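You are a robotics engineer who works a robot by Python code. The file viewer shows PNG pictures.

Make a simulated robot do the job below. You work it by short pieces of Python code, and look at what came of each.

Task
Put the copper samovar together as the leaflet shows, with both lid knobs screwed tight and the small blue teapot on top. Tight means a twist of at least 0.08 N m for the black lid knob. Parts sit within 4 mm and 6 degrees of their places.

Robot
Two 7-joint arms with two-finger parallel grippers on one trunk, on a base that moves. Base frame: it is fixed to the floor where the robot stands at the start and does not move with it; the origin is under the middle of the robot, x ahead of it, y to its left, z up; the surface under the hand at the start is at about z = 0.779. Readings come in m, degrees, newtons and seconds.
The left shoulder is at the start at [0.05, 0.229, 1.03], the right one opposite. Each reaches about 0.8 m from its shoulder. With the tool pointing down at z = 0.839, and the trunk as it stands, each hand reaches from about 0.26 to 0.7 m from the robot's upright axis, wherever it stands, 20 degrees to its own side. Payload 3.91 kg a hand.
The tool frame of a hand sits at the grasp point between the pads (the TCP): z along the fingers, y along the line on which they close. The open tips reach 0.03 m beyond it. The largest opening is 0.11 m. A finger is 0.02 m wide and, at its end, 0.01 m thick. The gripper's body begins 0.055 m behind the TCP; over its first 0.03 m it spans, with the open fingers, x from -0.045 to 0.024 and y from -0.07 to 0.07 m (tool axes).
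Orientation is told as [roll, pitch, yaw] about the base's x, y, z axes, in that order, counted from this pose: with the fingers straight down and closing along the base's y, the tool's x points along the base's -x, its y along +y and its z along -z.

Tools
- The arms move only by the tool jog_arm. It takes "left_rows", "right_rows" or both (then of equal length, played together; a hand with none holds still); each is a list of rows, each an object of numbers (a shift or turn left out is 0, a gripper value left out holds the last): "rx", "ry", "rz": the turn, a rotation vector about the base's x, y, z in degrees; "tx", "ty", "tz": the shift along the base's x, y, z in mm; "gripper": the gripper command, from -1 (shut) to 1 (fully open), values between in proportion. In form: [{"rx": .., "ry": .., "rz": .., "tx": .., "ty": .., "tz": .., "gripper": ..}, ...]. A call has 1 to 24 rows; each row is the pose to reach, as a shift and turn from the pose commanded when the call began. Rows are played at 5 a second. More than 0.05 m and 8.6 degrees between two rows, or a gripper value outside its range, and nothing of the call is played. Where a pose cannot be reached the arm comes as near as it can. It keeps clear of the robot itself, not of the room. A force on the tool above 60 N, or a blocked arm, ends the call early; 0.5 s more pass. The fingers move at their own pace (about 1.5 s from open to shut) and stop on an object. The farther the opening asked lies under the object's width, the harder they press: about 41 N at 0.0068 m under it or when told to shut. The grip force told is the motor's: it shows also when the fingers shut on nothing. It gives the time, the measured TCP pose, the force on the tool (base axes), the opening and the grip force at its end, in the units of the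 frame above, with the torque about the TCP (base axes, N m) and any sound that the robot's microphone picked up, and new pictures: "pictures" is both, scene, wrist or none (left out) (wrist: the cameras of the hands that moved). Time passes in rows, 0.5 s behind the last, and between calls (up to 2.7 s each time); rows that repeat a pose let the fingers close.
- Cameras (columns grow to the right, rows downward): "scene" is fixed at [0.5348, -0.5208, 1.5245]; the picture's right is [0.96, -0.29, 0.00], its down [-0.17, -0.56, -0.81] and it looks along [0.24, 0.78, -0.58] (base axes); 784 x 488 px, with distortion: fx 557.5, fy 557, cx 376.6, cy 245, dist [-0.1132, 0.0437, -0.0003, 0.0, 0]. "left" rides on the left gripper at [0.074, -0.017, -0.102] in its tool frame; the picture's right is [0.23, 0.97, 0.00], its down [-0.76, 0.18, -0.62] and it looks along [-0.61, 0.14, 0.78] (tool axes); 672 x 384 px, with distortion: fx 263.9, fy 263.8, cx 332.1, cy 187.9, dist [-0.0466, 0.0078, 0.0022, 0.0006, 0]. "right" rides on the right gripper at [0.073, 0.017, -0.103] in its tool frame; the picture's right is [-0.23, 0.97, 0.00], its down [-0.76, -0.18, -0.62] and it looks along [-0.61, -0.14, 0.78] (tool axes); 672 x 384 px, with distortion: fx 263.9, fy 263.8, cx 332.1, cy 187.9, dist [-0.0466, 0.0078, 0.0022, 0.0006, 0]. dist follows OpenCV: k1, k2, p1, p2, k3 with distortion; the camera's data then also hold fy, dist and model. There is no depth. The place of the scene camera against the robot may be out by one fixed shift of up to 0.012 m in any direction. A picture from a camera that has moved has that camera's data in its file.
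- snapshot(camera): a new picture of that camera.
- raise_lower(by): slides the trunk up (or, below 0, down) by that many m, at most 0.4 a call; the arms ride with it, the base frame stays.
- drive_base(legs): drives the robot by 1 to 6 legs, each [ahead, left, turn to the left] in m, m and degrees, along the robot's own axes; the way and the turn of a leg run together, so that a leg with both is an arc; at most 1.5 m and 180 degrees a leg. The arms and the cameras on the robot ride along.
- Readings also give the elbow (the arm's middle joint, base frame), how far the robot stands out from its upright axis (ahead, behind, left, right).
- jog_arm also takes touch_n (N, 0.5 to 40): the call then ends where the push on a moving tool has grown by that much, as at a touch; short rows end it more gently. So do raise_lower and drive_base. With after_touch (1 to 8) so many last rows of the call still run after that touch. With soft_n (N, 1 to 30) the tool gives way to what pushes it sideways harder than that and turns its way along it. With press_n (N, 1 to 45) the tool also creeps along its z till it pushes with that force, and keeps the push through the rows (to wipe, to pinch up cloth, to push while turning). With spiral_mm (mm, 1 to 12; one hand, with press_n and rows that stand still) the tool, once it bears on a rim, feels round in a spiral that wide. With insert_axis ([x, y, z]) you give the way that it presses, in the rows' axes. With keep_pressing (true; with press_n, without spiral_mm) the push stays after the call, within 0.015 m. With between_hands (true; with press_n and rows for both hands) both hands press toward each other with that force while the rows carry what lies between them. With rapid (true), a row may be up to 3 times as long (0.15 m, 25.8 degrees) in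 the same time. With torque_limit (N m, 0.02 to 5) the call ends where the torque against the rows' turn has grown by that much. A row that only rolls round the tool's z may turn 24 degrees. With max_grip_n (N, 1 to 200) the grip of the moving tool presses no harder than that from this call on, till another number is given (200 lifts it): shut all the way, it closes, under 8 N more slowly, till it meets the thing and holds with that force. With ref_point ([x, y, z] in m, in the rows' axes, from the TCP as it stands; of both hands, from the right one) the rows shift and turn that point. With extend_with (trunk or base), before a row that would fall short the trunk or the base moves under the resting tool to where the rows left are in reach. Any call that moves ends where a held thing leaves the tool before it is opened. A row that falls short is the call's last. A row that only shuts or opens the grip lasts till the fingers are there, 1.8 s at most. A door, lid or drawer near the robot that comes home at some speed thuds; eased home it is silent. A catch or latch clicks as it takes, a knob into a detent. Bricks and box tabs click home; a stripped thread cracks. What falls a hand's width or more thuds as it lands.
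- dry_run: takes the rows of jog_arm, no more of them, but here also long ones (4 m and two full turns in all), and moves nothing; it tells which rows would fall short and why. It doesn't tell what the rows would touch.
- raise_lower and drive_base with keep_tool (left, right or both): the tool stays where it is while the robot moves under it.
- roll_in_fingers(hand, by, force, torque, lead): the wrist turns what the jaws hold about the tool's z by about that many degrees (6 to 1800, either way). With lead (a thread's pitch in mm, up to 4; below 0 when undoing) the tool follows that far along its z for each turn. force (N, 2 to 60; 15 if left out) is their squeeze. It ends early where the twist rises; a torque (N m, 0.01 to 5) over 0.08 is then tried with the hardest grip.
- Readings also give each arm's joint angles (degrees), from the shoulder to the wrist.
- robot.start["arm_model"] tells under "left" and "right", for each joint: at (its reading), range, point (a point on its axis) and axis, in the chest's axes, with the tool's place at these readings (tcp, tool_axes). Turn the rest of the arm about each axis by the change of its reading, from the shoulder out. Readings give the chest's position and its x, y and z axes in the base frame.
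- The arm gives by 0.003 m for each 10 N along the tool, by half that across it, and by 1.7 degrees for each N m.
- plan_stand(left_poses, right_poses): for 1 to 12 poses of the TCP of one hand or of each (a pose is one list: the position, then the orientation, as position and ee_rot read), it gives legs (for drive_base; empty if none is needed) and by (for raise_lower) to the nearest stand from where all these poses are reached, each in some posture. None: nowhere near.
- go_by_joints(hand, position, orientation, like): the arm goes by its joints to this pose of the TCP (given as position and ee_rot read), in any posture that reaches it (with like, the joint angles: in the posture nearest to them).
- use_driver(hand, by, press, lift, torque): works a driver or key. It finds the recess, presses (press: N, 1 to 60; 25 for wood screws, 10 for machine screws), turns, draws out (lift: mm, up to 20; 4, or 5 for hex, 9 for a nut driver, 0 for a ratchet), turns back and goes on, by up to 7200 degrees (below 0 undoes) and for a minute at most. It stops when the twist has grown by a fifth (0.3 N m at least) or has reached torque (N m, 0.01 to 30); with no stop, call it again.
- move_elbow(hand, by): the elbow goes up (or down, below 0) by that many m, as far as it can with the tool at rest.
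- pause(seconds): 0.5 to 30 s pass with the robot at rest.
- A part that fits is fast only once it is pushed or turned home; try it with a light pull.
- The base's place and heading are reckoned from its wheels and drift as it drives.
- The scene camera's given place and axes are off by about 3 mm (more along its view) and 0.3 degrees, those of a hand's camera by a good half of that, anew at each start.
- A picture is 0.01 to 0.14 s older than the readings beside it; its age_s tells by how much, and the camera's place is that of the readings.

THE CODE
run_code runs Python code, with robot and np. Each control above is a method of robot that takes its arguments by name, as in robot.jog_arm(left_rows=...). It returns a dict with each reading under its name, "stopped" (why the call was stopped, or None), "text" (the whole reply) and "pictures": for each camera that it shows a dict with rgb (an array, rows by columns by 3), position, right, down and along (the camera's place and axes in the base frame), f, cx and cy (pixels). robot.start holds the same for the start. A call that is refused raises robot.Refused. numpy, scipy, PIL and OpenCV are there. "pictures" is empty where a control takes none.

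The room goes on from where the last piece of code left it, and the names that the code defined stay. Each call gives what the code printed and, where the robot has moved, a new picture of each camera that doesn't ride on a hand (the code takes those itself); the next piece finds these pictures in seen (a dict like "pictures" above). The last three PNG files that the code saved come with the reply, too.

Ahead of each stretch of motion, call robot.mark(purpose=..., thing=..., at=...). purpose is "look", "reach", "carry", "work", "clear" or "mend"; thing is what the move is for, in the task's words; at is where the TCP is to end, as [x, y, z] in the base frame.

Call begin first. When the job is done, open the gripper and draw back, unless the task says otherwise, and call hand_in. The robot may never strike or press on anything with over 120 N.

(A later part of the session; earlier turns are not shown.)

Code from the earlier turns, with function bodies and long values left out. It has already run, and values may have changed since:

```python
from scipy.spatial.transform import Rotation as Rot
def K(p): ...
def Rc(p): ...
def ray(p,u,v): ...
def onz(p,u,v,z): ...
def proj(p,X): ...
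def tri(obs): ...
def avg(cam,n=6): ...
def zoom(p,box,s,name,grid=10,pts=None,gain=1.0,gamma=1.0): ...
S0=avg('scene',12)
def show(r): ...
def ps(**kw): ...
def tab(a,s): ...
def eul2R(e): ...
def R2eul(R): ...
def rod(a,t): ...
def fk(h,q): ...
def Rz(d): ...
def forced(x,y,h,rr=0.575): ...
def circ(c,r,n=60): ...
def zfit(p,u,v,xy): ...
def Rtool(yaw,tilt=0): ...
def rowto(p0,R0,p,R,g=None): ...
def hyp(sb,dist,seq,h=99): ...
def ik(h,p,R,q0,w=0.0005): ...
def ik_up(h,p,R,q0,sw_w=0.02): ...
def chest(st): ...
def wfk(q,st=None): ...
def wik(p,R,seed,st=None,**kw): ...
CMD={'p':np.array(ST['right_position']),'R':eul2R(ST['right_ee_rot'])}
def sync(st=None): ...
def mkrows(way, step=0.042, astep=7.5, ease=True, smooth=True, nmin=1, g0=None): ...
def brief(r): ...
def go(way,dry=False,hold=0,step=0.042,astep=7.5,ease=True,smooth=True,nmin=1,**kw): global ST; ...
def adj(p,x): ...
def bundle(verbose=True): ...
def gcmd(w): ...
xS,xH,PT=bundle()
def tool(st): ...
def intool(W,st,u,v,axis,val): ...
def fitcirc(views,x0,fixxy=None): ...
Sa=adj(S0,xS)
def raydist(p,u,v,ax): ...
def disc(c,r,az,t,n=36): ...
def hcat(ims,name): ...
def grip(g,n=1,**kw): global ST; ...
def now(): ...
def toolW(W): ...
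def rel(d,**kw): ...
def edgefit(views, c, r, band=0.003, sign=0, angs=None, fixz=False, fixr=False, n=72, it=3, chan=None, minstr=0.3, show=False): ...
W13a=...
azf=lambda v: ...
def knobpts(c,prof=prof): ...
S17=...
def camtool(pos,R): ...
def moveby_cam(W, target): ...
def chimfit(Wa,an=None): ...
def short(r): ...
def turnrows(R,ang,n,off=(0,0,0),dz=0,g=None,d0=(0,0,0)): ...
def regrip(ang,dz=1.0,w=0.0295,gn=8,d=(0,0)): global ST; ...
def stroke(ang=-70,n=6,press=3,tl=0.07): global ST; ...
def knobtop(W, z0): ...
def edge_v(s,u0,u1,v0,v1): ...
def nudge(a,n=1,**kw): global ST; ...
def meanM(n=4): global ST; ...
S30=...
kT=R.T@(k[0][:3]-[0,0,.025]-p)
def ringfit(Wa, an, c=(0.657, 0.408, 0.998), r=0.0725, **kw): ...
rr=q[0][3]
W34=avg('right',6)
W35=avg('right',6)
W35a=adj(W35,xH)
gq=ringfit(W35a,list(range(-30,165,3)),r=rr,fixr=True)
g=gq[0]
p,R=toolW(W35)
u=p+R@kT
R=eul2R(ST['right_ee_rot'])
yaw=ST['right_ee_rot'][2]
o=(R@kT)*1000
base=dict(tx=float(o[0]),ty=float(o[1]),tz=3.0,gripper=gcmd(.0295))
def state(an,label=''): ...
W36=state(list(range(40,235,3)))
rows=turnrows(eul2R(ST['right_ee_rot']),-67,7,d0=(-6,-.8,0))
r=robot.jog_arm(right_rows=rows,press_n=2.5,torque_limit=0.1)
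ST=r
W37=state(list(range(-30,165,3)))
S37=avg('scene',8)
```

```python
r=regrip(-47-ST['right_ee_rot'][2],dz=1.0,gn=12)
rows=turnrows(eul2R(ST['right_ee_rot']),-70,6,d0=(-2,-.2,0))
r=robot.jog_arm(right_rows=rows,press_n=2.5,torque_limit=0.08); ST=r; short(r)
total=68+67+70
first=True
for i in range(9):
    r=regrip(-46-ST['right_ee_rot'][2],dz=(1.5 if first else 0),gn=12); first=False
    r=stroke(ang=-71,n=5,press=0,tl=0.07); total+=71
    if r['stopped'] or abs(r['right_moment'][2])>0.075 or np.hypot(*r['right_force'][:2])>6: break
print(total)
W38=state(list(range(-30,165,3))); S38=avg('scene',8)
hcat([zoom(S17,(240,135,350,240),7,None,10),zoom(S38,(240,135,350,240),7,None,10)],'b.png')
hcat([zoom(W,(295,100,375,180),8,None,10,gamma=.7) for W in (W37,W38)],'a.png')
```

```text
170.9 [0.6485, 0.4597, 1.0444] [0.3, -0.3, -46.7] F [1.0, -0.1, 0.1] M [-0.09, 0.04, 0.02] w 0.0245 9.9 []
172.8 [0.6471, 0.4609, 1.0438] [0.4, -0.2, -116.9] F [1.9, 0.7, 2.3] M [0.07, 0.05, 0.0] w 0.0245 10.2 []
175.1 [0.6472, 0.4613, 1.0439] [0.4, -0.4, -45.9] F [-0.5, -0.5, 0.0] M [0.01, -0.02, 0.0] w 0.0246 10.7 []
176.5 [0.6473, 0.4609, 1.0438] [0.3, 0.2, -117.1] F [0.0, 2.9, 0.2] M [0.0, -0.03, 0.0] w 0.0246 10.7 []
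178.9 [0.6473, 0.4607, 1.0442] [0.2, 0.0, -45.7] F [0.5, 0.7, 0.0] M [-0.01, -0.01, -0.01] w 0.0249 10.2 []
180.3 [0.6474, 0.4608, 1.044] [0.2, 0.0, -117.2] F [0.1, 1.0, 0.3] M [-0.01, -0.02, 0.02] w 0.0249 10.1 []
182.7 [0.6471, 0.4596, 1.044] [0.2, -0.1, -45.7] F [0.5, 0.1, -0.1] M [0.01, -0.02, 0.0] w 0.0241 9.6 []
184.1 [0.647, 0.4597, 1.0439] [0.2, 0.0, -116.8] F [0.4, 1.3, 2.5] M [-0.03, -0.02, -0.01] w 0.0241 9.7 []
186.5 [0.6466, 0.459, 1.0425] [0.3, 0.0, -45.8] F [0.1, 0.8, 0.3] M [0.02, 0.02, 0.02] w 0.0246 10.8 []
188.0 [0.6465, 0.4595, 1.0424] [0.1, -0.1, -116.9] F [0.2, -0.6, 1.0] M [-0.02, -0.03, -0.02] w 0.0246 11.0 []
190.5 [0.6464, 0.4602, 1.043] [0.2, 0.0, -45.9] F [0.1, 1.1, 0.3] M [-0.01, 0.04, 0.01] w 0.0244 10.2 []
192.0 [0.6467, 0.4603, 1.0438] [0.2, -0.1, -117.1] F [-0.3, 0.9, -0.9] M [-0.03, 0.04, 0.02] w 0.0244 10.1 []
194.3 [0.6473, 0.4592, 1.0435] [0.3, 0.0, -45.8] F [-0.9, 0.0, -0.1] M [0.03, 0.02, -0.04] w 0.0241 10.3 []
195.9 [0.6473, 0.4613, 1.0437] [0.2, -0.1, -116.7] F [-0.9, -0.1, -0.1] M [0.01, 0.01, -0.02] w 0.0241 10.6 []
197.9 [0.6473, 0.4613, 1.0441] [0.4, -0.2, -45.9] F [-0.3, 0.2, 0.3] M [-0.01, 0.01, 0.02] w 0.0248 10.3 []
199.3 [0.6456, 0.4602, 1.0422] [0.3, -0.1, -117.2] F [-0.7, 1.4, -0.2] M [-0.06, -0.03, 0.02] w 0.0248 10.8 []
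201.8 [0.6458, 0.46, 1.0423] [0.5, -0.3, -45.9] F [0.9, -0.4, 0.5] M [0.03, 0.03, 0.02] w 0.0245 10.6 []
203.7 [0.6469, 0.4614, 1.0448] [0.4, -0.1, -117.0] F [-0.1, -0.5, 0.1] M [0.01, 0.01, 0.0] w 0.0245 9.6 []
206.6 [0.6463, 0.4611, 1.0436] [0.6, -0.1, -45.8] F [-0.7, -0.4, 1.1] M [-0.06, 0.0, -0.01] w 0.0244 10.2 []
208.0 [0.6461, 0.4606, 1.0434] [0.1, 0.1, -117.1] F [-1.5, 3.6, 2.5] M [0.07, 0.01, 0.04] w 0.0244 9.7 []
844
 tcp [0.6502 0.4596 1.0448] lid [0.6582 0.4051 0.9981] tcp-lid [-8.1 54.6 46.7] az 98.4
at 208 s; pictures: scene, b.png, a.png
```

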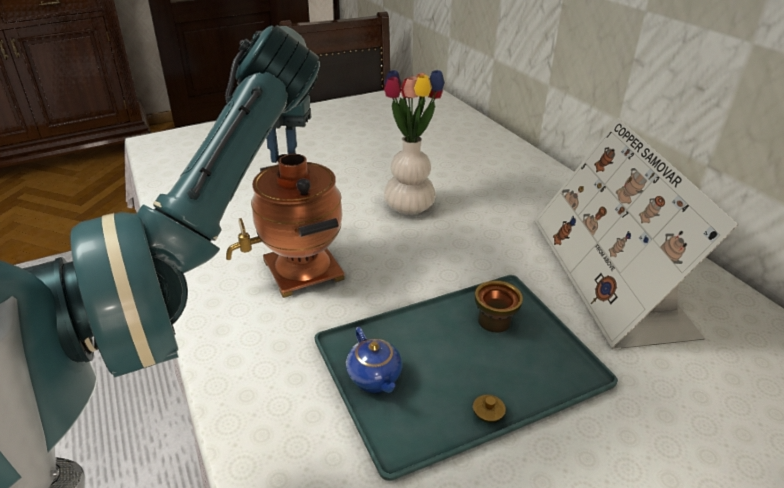

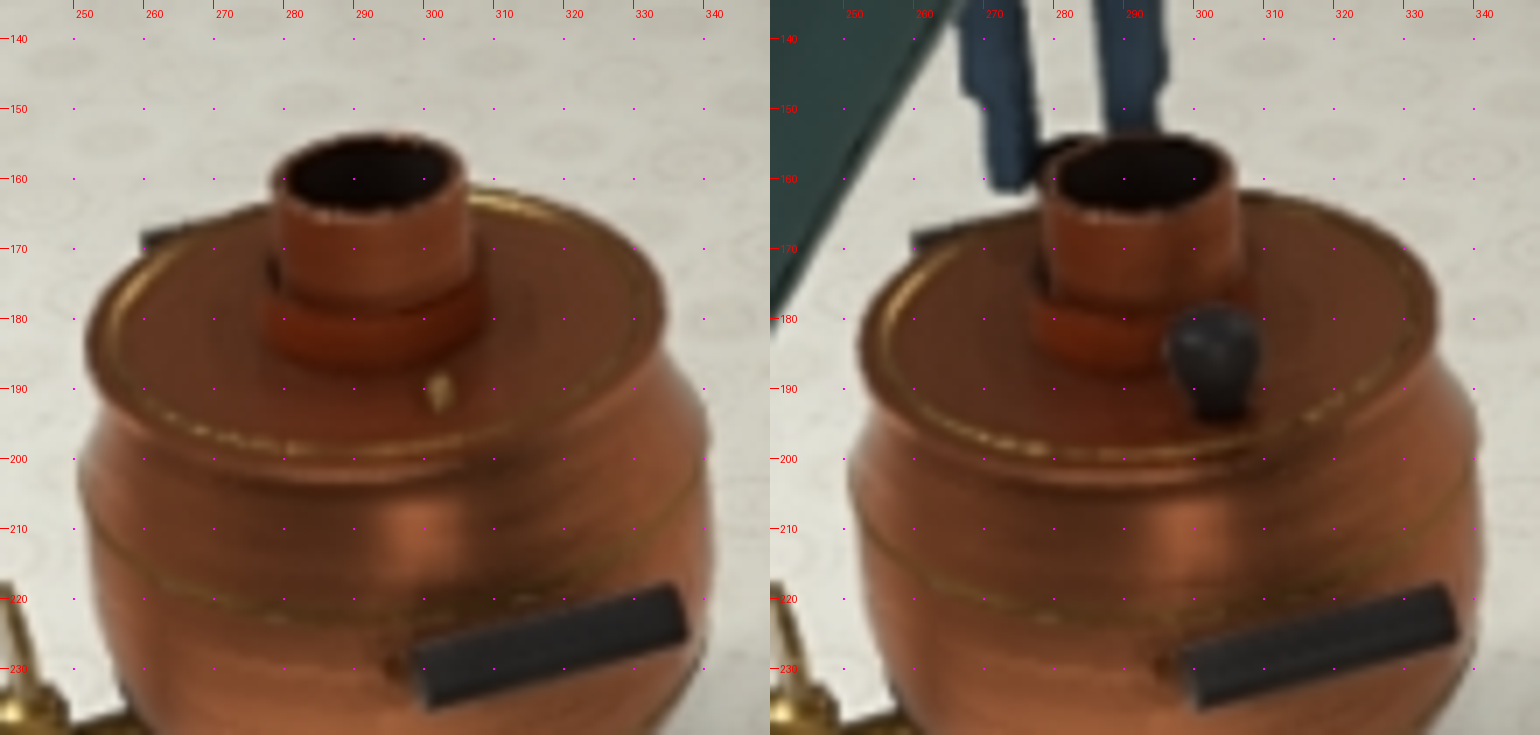

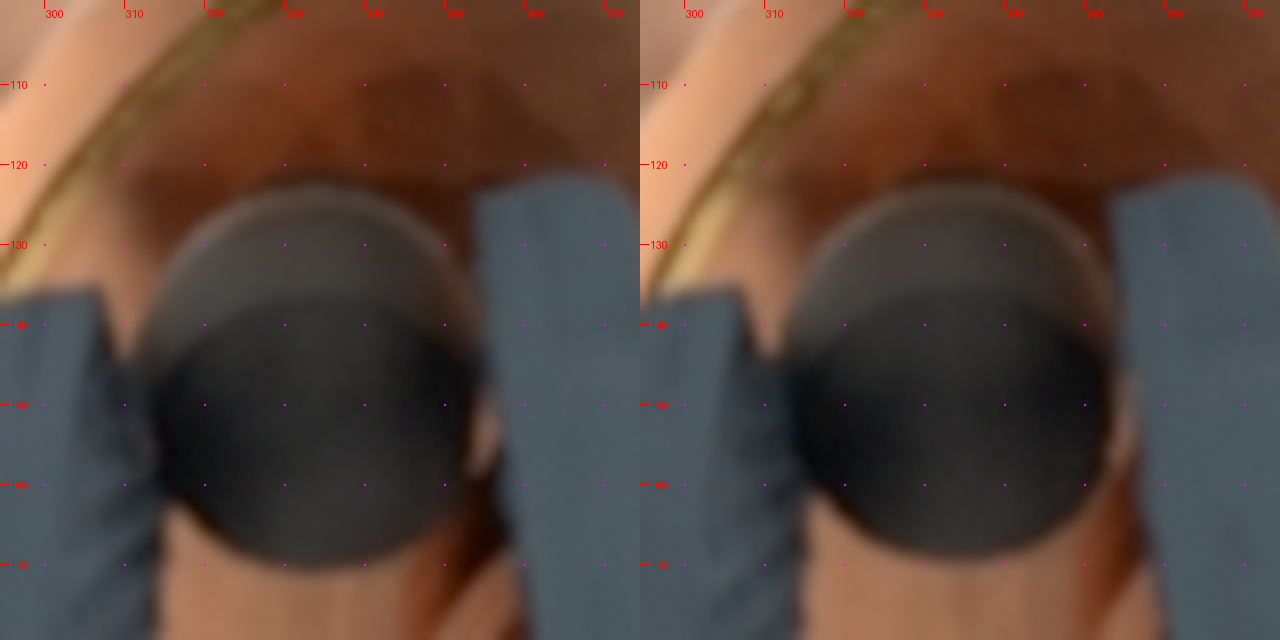

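```python
first=True
for i in range(12):
    r=regrip(-45-ST['right_ee_rot'][2],dz=(-2.0 if first else 0),gn=12,d=((0,.5) if first else (0,0))); first=False
    r=stroke(ang=-70,n=(6 if total<1300 else 9),press=0,tl=0.06); total+=70
    if r['stopped'] or abs(r['right_moment'][2])>0.075 or np.hypot(*r['right_force'][:2])>6: break
print(total)
```

```text
210.1 [0.6459, 0.4597, 1.041] [0.2, -0.1, -44.5] F [0.2, 0.2, -0.4] M [-0.03, 0.01, -0.04] w 0.0247 10.8 []
211.7 [0.6463, 0.4609, 1.0415] [0.2, -0.1, -115.1] F [0.3, 3.1, 0.7] M [-0.02, -0.07, 0.0] w 0.0247 11.0 []
213.9 [0.6455, 0.46, 1.0423] [0.2, -0.1, -44.7] F [-0.9, 0.9, 0.3] M [-0.01, 0.0, -0.01] w 0.0243 10.0 []
215.6 [0.6472, 0.4608, 1.0424] [0.2, -0.3, -114.8] F [0.5, 1.1, 2.7] M [0.02, -0.02, 0.0] w 0.0243 10.1 []
217.6 [0.6472, 0.4611, 1.0414] [0.3, -0.3, -44.7] F [-1.1, 0.1, -0.6] M [-0.01, -0.03, 0.01] w 0.0246 10.2 []
219.7 [0.6469, 0.4616, 1.0416] [0.4, -0.3, -114.9] F [-0.2, -1.0, -0.5] M [0.02, -0.02, -0.02] w 0.0246 10.4 []
222.1 [0.646, 0.4596, 1.043] [0.2, -0.3, -44.8] F [-0.1, 0.0, -0.2] M [-0.02, 0.0, 0.06] w 0.0248 10.2 []
224.3 [0.6457, 0.4597, 1.0429] [0.1, 0.0, -115.0] F [-1.0, 0.5, 2.0] M [-0.06, 0.04, -0.03] w 0.0248 10.4 []
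226.5 [0.646, 0.461, 1.0401] [0.4, -0.1, -45.0] F [-0.2, 0.7, 1.1] M [0.0, -0.02, -0.05] w 0.024 9.9 []
228.2 [0.6476, 0.4606, 1.0396] [0.2, -0.2, -115.0] F [0.2, 0.0, 0.1] M [0.01, 0.02, 0.0] w 0.024 9.9 []
230.2 [0.6471, 0.4617, 1.0404] [0.2, 0.1, -45.1] F [0.1, 0.8, -0.3] M [0.03, 0.01, -0.04] w 0.0245 11.4 []
231.8 [0.6467, 0.4615, 1.0404] [0.0, 0.1, -115.0] F [1.4, 2.1, 0.4] M [0.03, 0.0, -0.01] w 0.0245 10.6 []
233.9 [0.6464, 0.4603, 1.043] [0.2, -0.4, -44.8] F [0.2, 0.0, 0.4] M [-0.03, 0.0, 0.02] w 0.0246 10.2 []
235.7 [0.6476, 0.4613, 1.0406] [0.2, -0.4, -115.2] F [-0.1, 0.7, 0.0] M [-0.03, 0.0, 0.05] w 0.0246 10.4 []
237.8 [0.6464, 0.4618, 1.0404] [0.2, -0.5, -44.8] F [0.1, 0.2, -0.2] M [0.01, 0.02, 0.0] w 0.0243 9.1 []
240.0 [0.6464, 0.4617, 1.0395] [0.1, -0.2, -114.9] F [0.3, -0.2, 0.1] M [0.0, 0.02, -0.01] w 0.0243 10.0 []
242.3 [0.6467, 0.4609, 1.0415] [0.3, -0.2, -44.7] F [0.6, -0.9, -0.3] M [-0.02, 0.02, -0.02] w 0.0244 11.3 []
244.0 [0.6465, 0.461, 1.0407] [0.2, 0.0, -81.5] F [-0.2, -0.8, 0.2] M [0.02, -0.01, -0.06] w 0.0244 11.5 ['stopped in row 7 (right hand): the torque grew by the amount asked; the commanded pose is now the measured one']
1474
at 244 s; pictures: scene
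```

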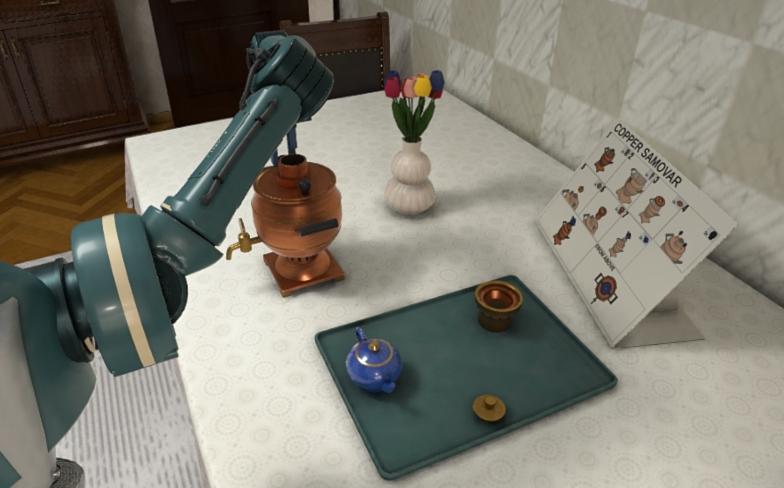

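```python
r=nudge(-6.0,n=3)
for i in range(5):
    if r['right_moment'][2]>=0.13 or np.hypot(*r['right_force'][:2])>7: break
    r=nudge(-2.0)
meanM(3)
```

```text
244.9 [0.6465, 0.4611, 1.0407] [0.3, -0.1, -87.2] F [0.0, -0.2, 0.2] M [-0.01, 0.01, 0.09] w 0.0244 11.1 []
245.3 [0.6462, 0.4614, 1.0407] [0.3, 0.0, -89.0] F [2.0, 1.2, 0.3] M [0.0, -0.04, 0.13] w 0.0244 11.5 []
M [0.1  0.03 0.07] [ 0.     -0.03    0.0667] F [2.2133 0.42   0.46  ] [0.3, 0.0, -89.0]
at 247 s; pictures: scene
```

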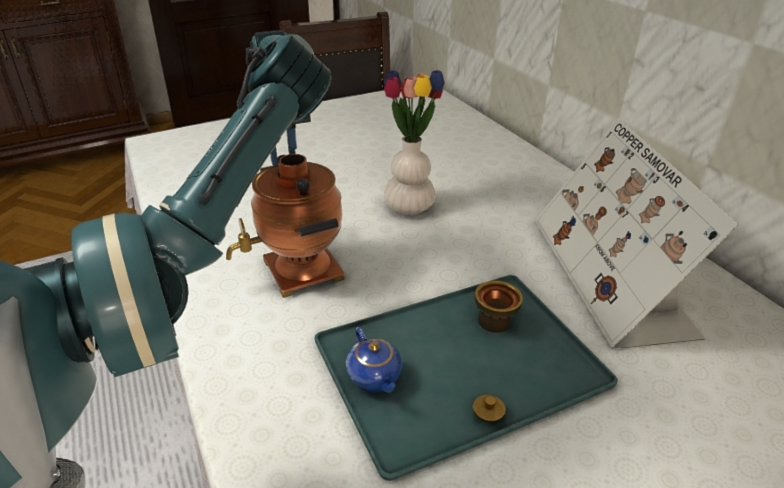

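```python
r=nudge(-5.0,n=3)
meanM(4)
```

```text
247.6 [0.6476, 0.4604, 1.0419] [0.5, -0.1, -93.9] F [0.6, 1.2, 0.7] M [0.01, -0.06, 0.14] w 0.0244 11.4 []
M [0.08 0.1  0.06 0.05] [ 0.0175 -0.0075  0.0725] F [1.1425 0.6075 0.08  ] [0.4, -0.2, -94.1]
at 250 s; pictures: scene
```

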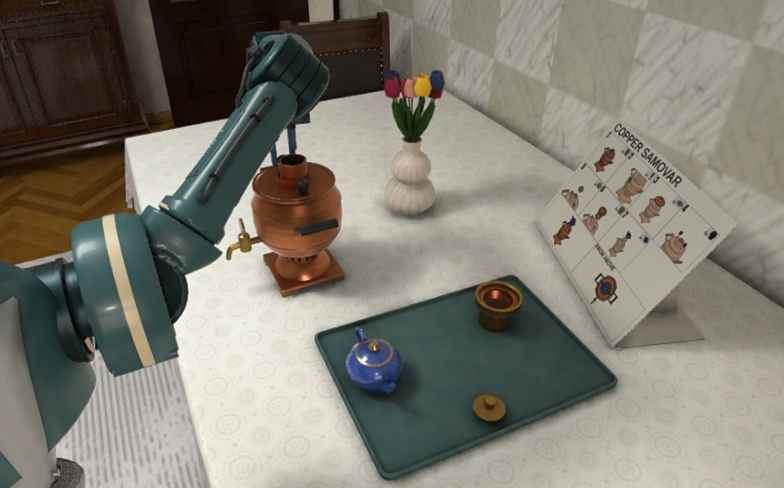

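```python
W39=state(list(range(-5,190,3))); S39=avg('scene',8)
hcat([zoom(S38,(240,135,350,240),7,None,10),zoom(S39,(240,135,350,240),7,None,10)],'b.png')
hcat([zoom(S0,(215,215,350,305),6,None,10),zoom(S39,(215,215,350,305),6,None,10)],'a.png')
```

```text
tcp [0.6488 0.4612 1.0435] lid [0.6569 0.4047 0.9977] tcp-lid [-8.2 56.5 45.8] az 98.2
at 250 s; pictures: b.png, a.png
```

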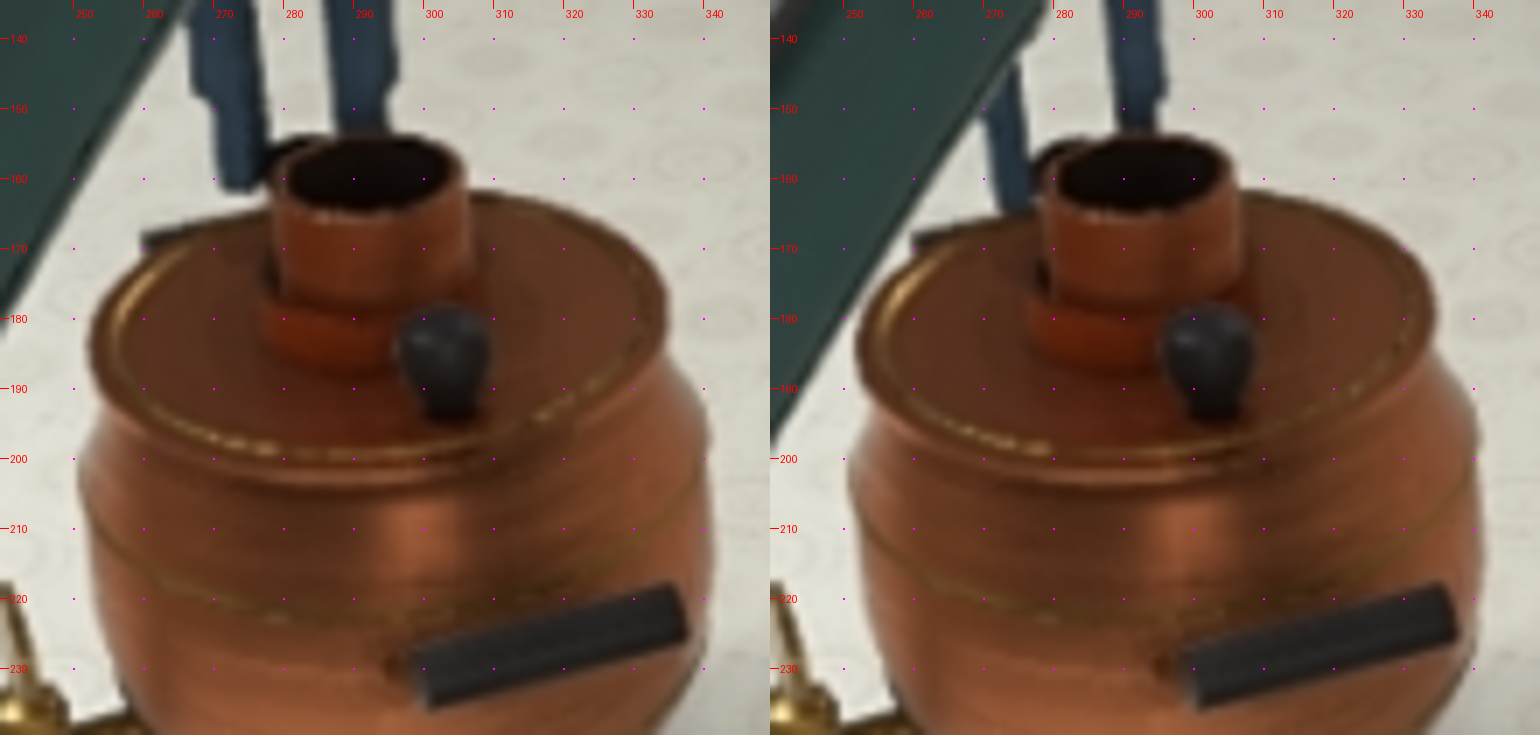

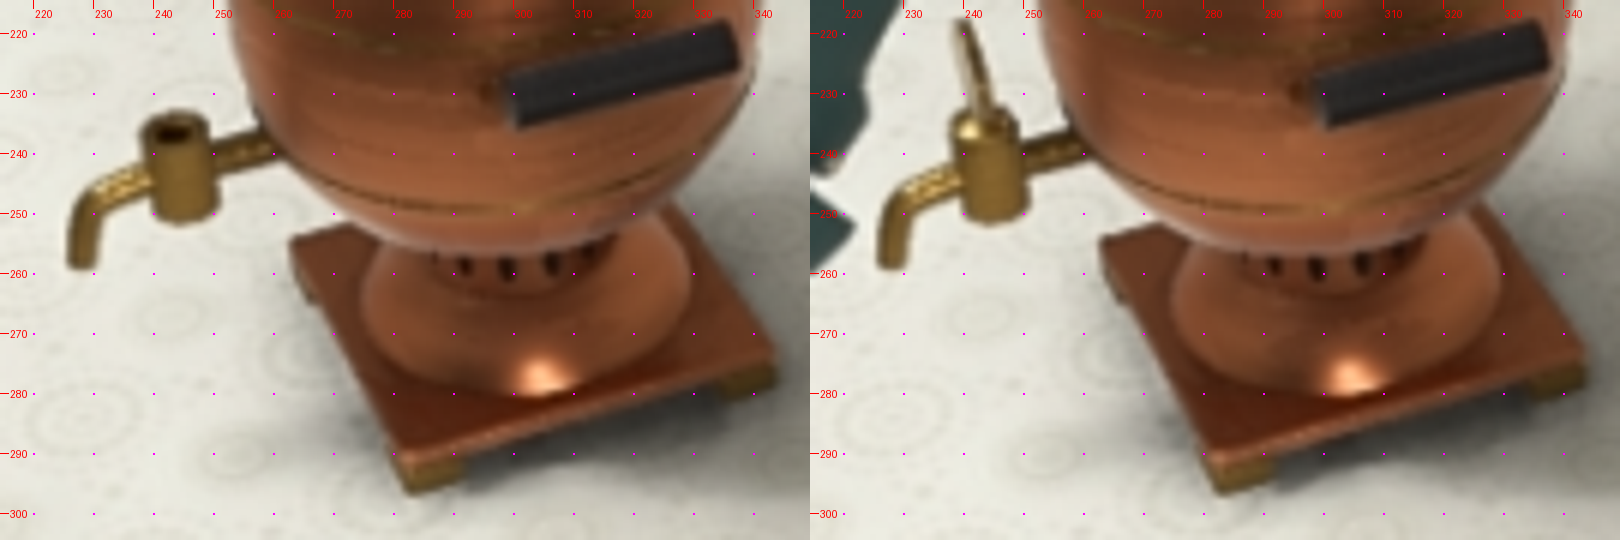

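```python
r=robot.jog_arm(right_rows=[dict(gripper=-1.),dict(rz=-1.5,gripper=-1.)],max_grip_n=26); ST=r; short(r)
m=meanM(3)
for i in range(3):
    if m[2]>0.115: break
    r=nudge(-2.5,n=2); m=meanM(3)
```

```text
250.3 [0.648, 0.4606, 1.0419] [0.4, -0.1, -95.7] F [1.5, 0.8, 0.1] M [0.01, 0.01, 0.17] w 0.0241 22.9 []
M [0.15 0.14 0.11] [ 0.     -0.0133  0.1333] F [0.7533 0.5433 0.3233] [0.4, 0.0, -95.7]
at 252 s; pictures: scene
```

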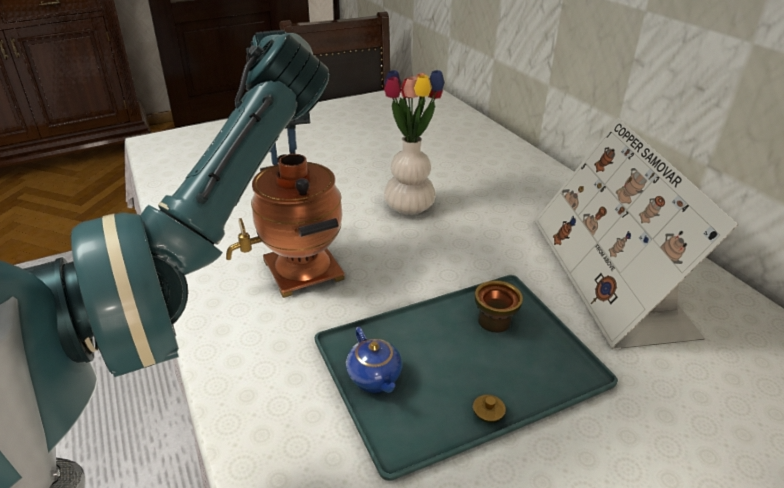

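```python
robot.mark(purpose='clear',thing='black lid knob',at=[.648,.462,1.09])
r=robot.jog_arm(right_rows=[dict(gripper=gcmd(.031))],max_grip_n=20); ST=r; short(r); sync()
Rcp=Rtool(-30,0); capc=np.array([.868,-.0473,.8137])
pre=np.r_[capc[:2],.866]
p=CMD['p']; Rn=CMD['R']
way=[(p+[0,.002,.03],Rn),(p+[0,.002,.05],Rn),([.69,.36,1.10],Rtool(-78,0)),([.85,.0,.93],Rcp,gcmd(.034)),(pre+[0,0,.018],Rcp),(pre,Rcp)]
robot.mark(purpose='reach',thing='chimney cap',at=list(map(float,pre)))
r=go(way,step=0.04,hold=1)
if r:
    W40=avg('right',4); ST40=ST; S40=avg('scene',8); W40a=adj(W40,xH); print(toolW(W40)[0])
    zoom(W40a,(260,40,420,180),7,'a.png',10,gamma=.8,pts=proj(W40a,np.r_[circ(capc,.0084,20),circ([.868,-.0473,.796],.0266,40)]))
    hcat([zoom(S39,(240,135,350,240),7,None,10),zoom(S40,(240,135,350,240),7,None,10)],'b.png')
```

```text
252.3 [0.648, 0.4606, 1.0418] [0.2, 0.0, -95.7] F [-0.1, -0.1, -0.2] M [0.02, -0.01, 0.0] w 0.0312 0.1 ['right_mean force: [0.26, 0.18, 0.34]']
t 256.3 stopped: None
 pos [0.8674, -0.0466, 0.8664] rot [0.2, -0.2, -30.0] F [-0.5, -0.3, -0.2] M [-0.02, 0.01, -0.04] w 0.0343 gf 0.0
 q [68.7, 145.2, -108.3, 92.6, -71.4, 59.7, -111.3] elbow [0.6501, -0.1956, 1.1999] chest [0.205, -0.0886, 1.118]
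  > right joints allow a turn about the tool's z of: [360.0, -60.0]
[ 0.8685 -0.0463  0.8652]
at 256 s; pictures: scene, a.png, b.png
```

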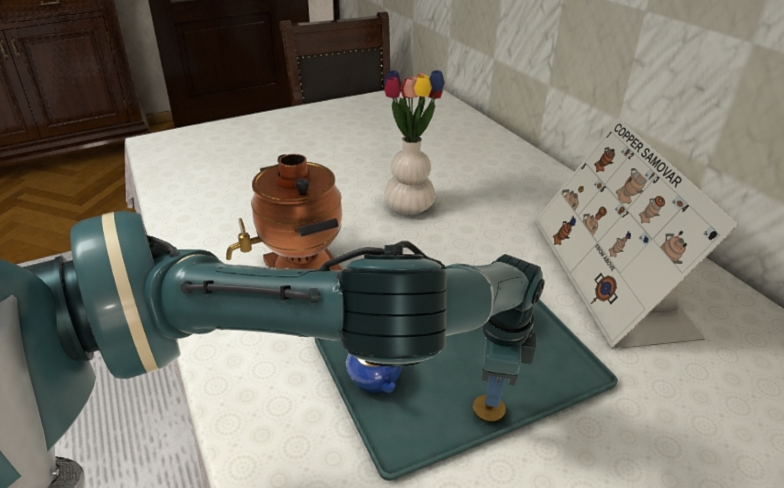

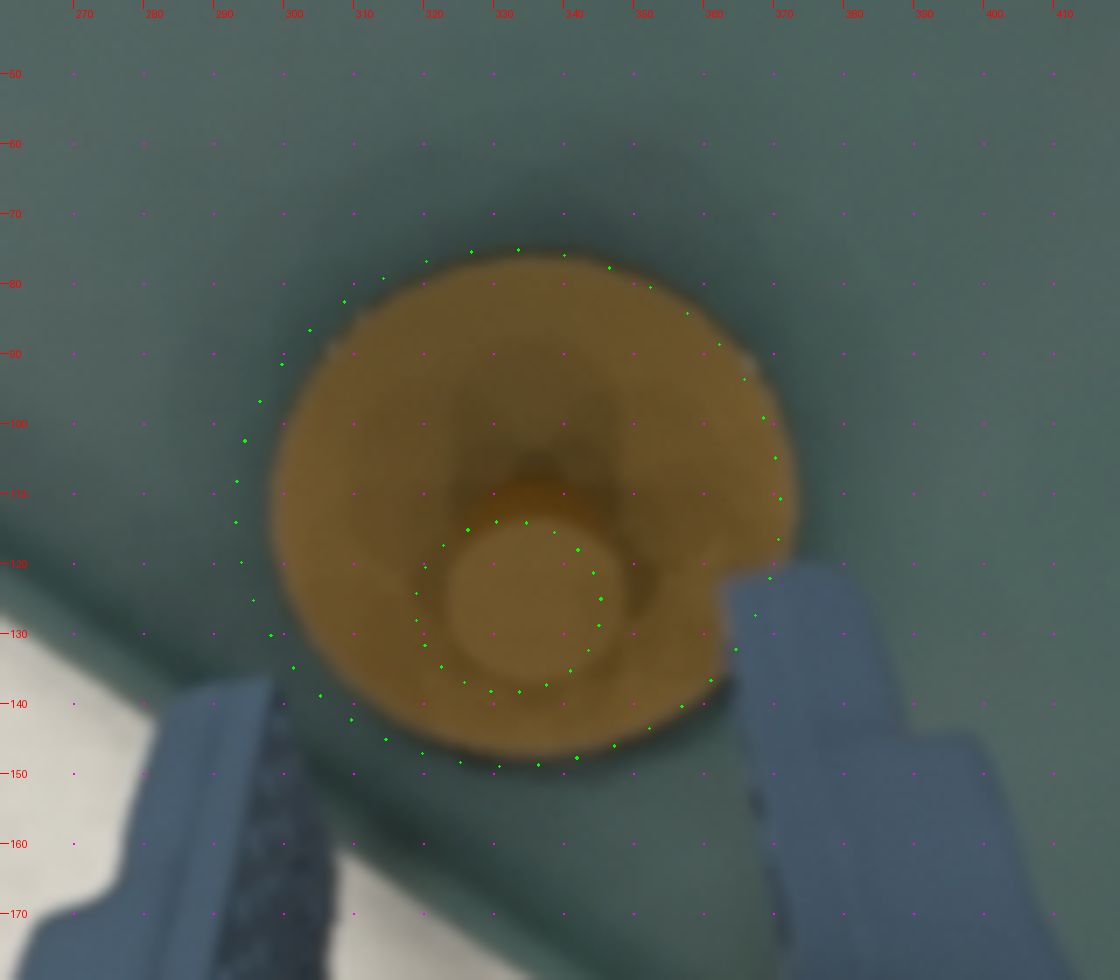

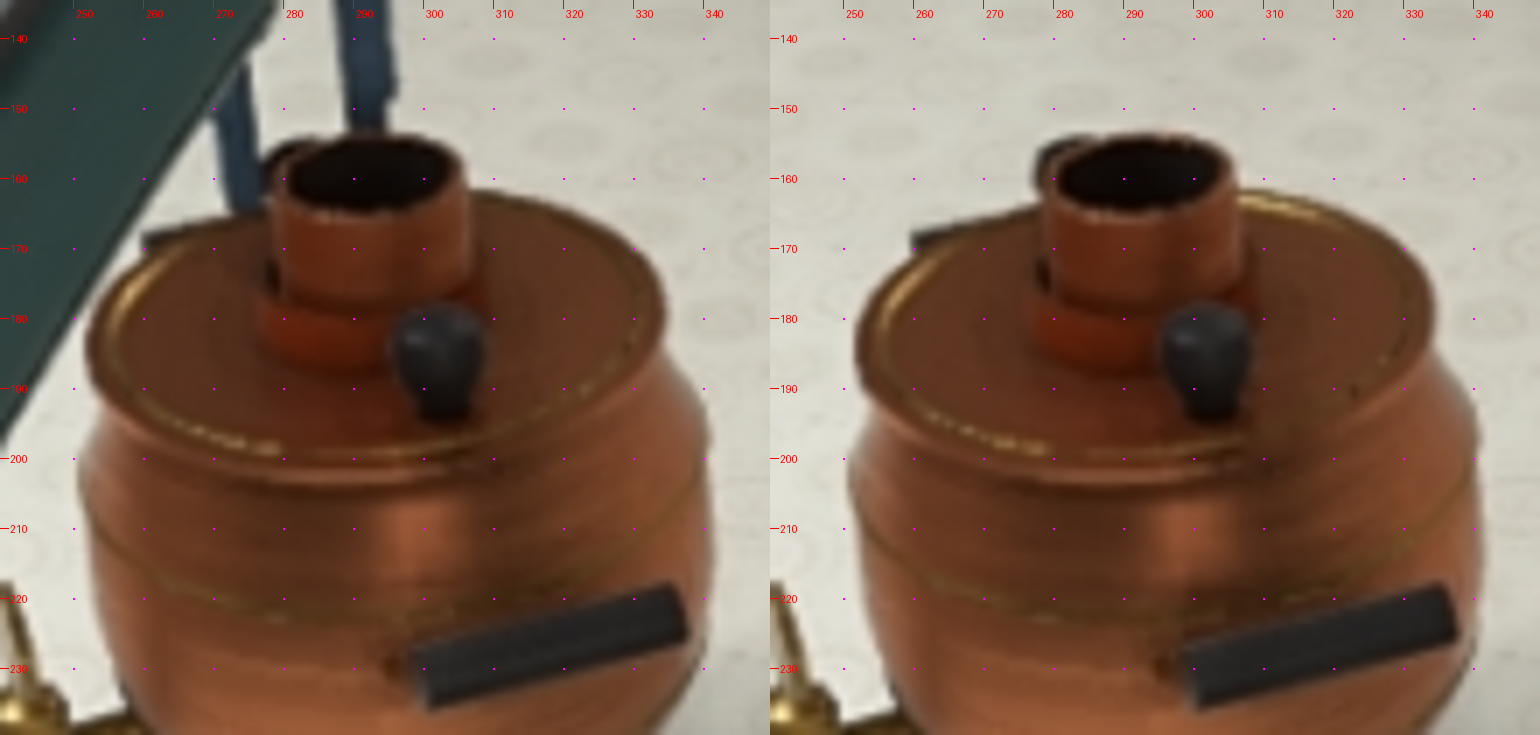

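```python
an=[-30+a for a in list(range(-110,30,4))+list(range(85,250,4))]
cd=edgefit([(W40a,an)],(.869,-.045,.795),.0258,band=.003,chan=(-1,0,.5),fixz=True); print(cd)
print(edgefit([(W40a,an),(Sa,None),(W13a,list(range(0,200,5))+list(range(310,360,5)))],(.869,-.046,.795),.0258,band=.003,chan=(-1,0,.5)))
d=moveby_cam(W40,[cd[0][0],cd[0][1],.8280]); print(d)
robot.mark(purpose='reach',thing='chimney cap',at=[float(cd[0][0]),float(cd[0][1]),.829])
r=rel([[d[0],d[1],-16],d],step=0.012,smooth=False)
r=grip(-1,max_grip_n=20)
W41=avg('right',4); ST41=ST; W41a=adj(W41,xH); p,R=toolW(W41); print(p)
zoom(W41a,(270,70,400,200),8,'a.png',10,gamma=.8,pts=proj(W41a,circ([p[0],p[1],.795],.0258,40)))
```

```text
(array([ 0.8698, -0.0455,  0.795 ,  0.0257]), 0.0, [77])
(array([ 0.87  , -0.0458,  0.7937,  0.0259]), 0.3, [77, 72, 28])
[  1.2699   0.8069 -37.1502]
t 257.8 stopped: None
 pos [0.8692, -0.0465, 0.8283] rot [0.2, -0.3, -30.0] F [0.3, 0.0, 0.4] M [0.0, 0.0, 0.03] w 0.0343 gf 0.1
 q [65.2, 139.9, -115.7, 90.4, -65.8, 50.1, -113.6] elbow [0.6692, -0.1742, 1.2034] chest [0.2057, -0.0866, 1.1181]
  > right joints allow a turn about the tool's z of: [360.0, -60.0]
t 258.9 stopped: None
 pos [0.8686, -0.047, 0.828] rot [0.2, -0.3, -30.0] F [0.2, 0.1, 2.1] M [-0.02, 0.05, -0.02] w 0.0151 gf 17.0
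 q [65.1, 139.9, -115.6, 90.5, -65.9, 50.0, -113.4] elbow [0.668, -0.173, 1.2031] chest [0.2054, -0.0867, 1.1181]
  > right_mean force: [-0.06, 0.03, 0.62]
  > right joints allow a turn about the tool's z of: [360.0, -60.0]
[ 0.8687 -0.0469  0.8298]
at 259 s; pictures: scene, a.png
```

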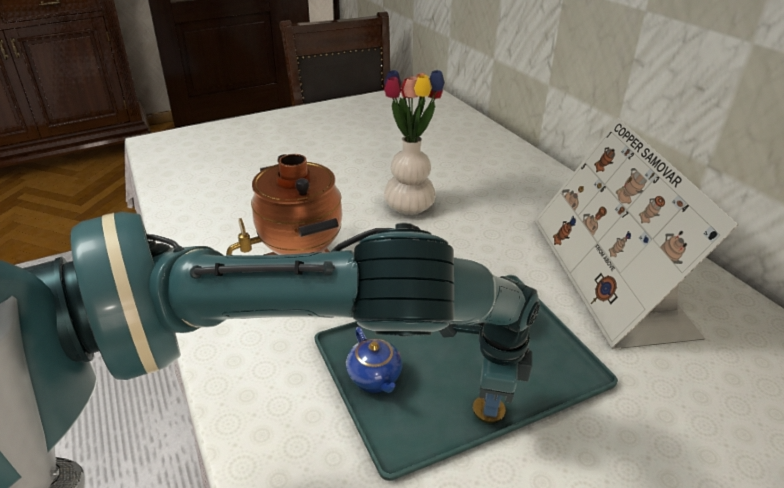

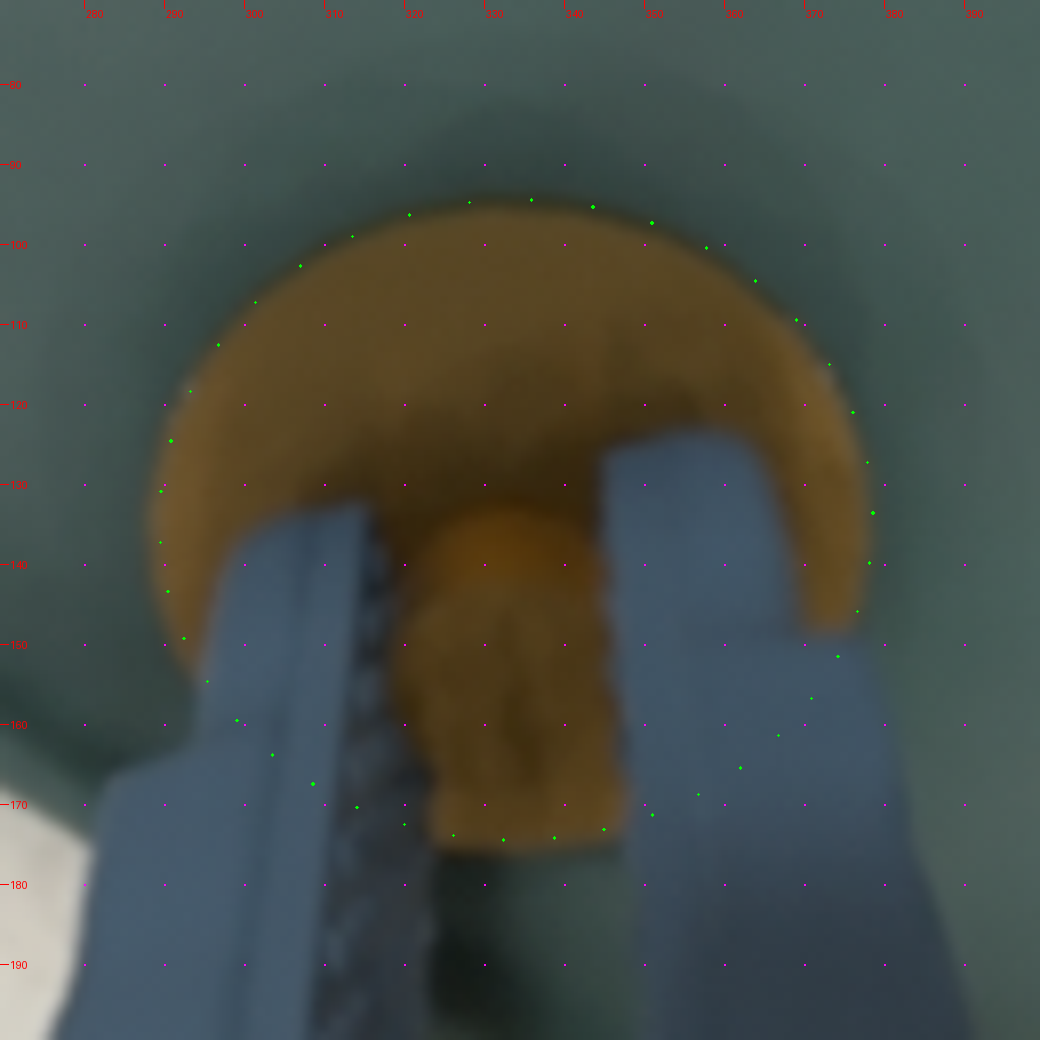

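```python
cq=edgefit([(W41a,[-30+a for a in range(88,262,4)])],(p[0],p[1],.795),.0257,band=.003,chan=(-1,0,.5),fixz=True,fixr=True); capT=R.T@(cq[0][:3]-p); print(cq,capT)
Rc2=Rtool(-10,0)
hov=np.array([.6578,.4078,1.103])
p=CMD['p']
way=[(p+[0,0,.04],Rcp),([.83,.04,.97],Rtool(-26,0)),([.71,.29,1.12],Rtool(-14,0)),(hov+[.003,-.01,.014],Rc2),(hov,Rc2)]
robot.mark(purpose='carry',thing='chimney cap',at=list(map(float,hov)))
r=go(way,step=0.04,hold=1)
if r:
    W42=avg('right',4); ST42=ST; W42a=adj(W42,xH); p,R=toolW(W42); print(p)
    ch=edgefit([(W42a,[-10+a for a in range(110,240,3)])],(.6578,.4078,1.04),.0224,band=.005,chan=(1,0,0),fixz=True,fixr=True); print(ch)
    zoom(W42a,(270,50,400,190),8,'a.png',10,gamma=.8,pts=proj(W42a,np.r_[circ(ch[0][:3],.0224,40),circ(p+R@capT,.0257,40)]))
```

```text
(array([ 0.8686, -0.0475,  0.795 ,  0.0257]), 0.23, [44]) [ 0.     -0.0008  0.0348]
t 262.8 stopped: None
 pos [0.6586, 0.4083, 1.1038] rot [0.1, -0.4, -10.1] F [-0.2, 0.7, 0.0] M [0.02, -0.04, -0.01] w 0.0148 gf 20.6
 q [-15.1, 129.6, 2.9, 76.8, -49.6, 85.5, -78.9] elbow [0.6469, 0.1085, 1.3028] chest [0.2057, -0.0867, 1.1176]
  > right joints allow a turn about the tool's z of: [260.0, -100.0]
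[0.658  0.4086 1.1033]
(array([0.6582, 0.408 , 1.04  , 0.0224]), 0.22, [44])
at 263 s; pictures: scene, a.png
```

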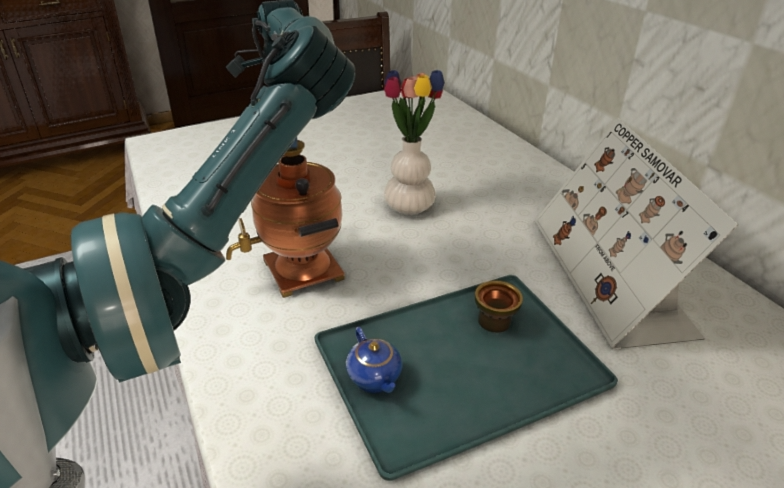

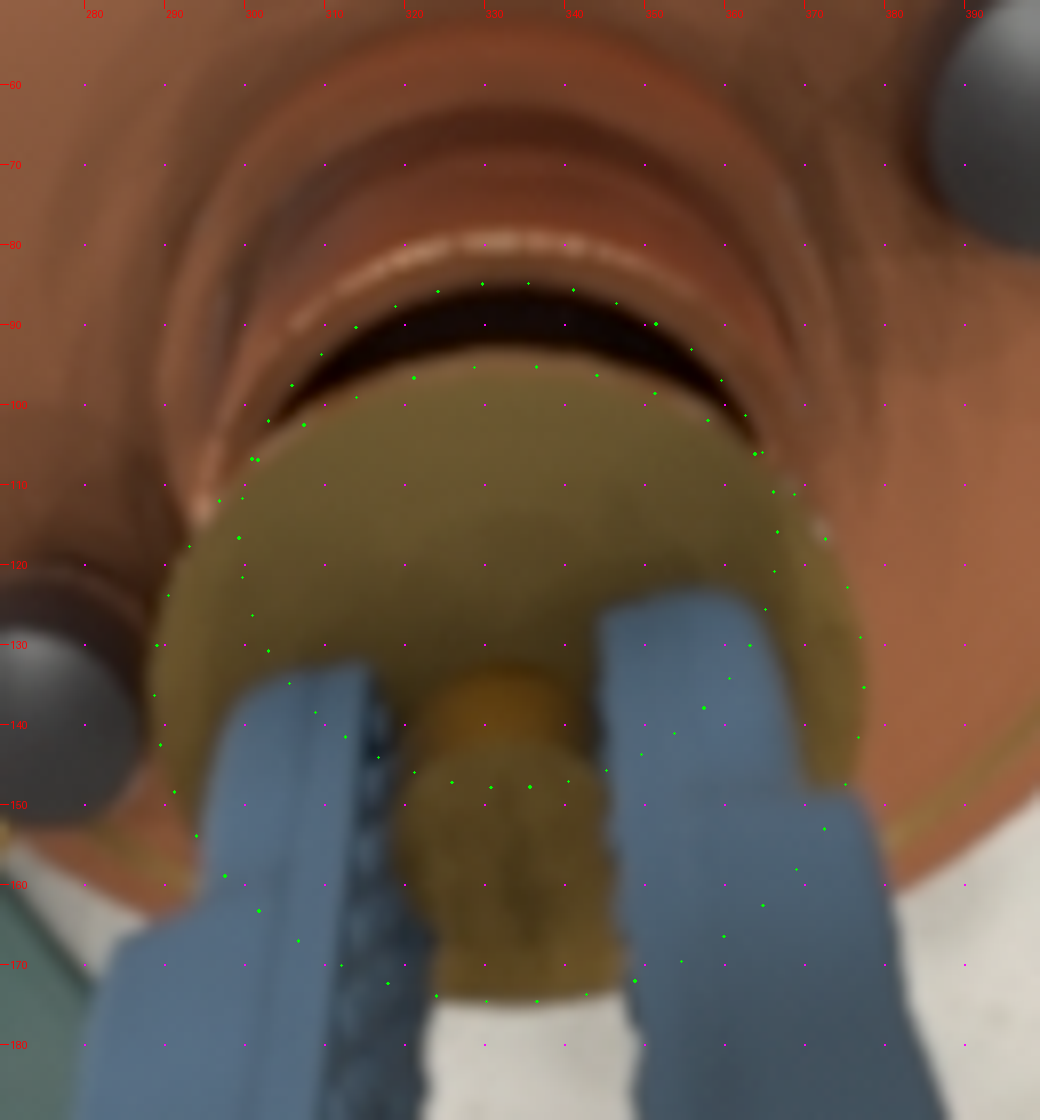

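```python
d=(ch[0][:3]-(p+R@capT))*1000; print(d)
robot.mark(purpose='carry',thing='chimney cap',at=[.6585,.4083,1.076])
r=rel([[d[0],d[1],-8],[d[0],d[1],-32]],step=0.004,ease=False,smooth=False,touch_n=4)
W43=avg('right',4); W43a=adj(W43,xH); p,R=toolW(W43); print(p)
zoom(W43a,(270,50,400,190),8,'a.png',10,gamma=.8)
S43=avg('scene',6); zoom(S43,(265,130,335,200),12,'b.png',10,gamma=.8)
```

```text
[  0.1441   0.0214 -28.461 ]
t 264.8 stopped: stopped in row 8 (right hand): the force on the tool changed by as much as was asked; the commanded pose now lies on the row's line, as far along as the tool got
 pos [0.6568, 0.4086, 1.0816] rot [0.1, -0.5, -10.1] F [3.6, -1.4, 0.2] M [-0.04, -0.12, 0.02] w 0.0148 gf 19.8
 q [-15.8, 128.5, 2.1, 79.1, -50.8, 82.7, -77.8] elbow [0.6486, 0.1099, 1.2973] chest [0.206, -0.0868, 1.1176]
  > right joints allow a turn about the tool's z of: [260.0, -100.0]
  > stopped in row 8 (right hand): the force on the tool changed by as much as was asked; the commanded pose now lies on the row's line, as far along as the tool got
[0.6583 0.4091 1.0821]
at 265 s; pictures: scene, a.png, b.png
```

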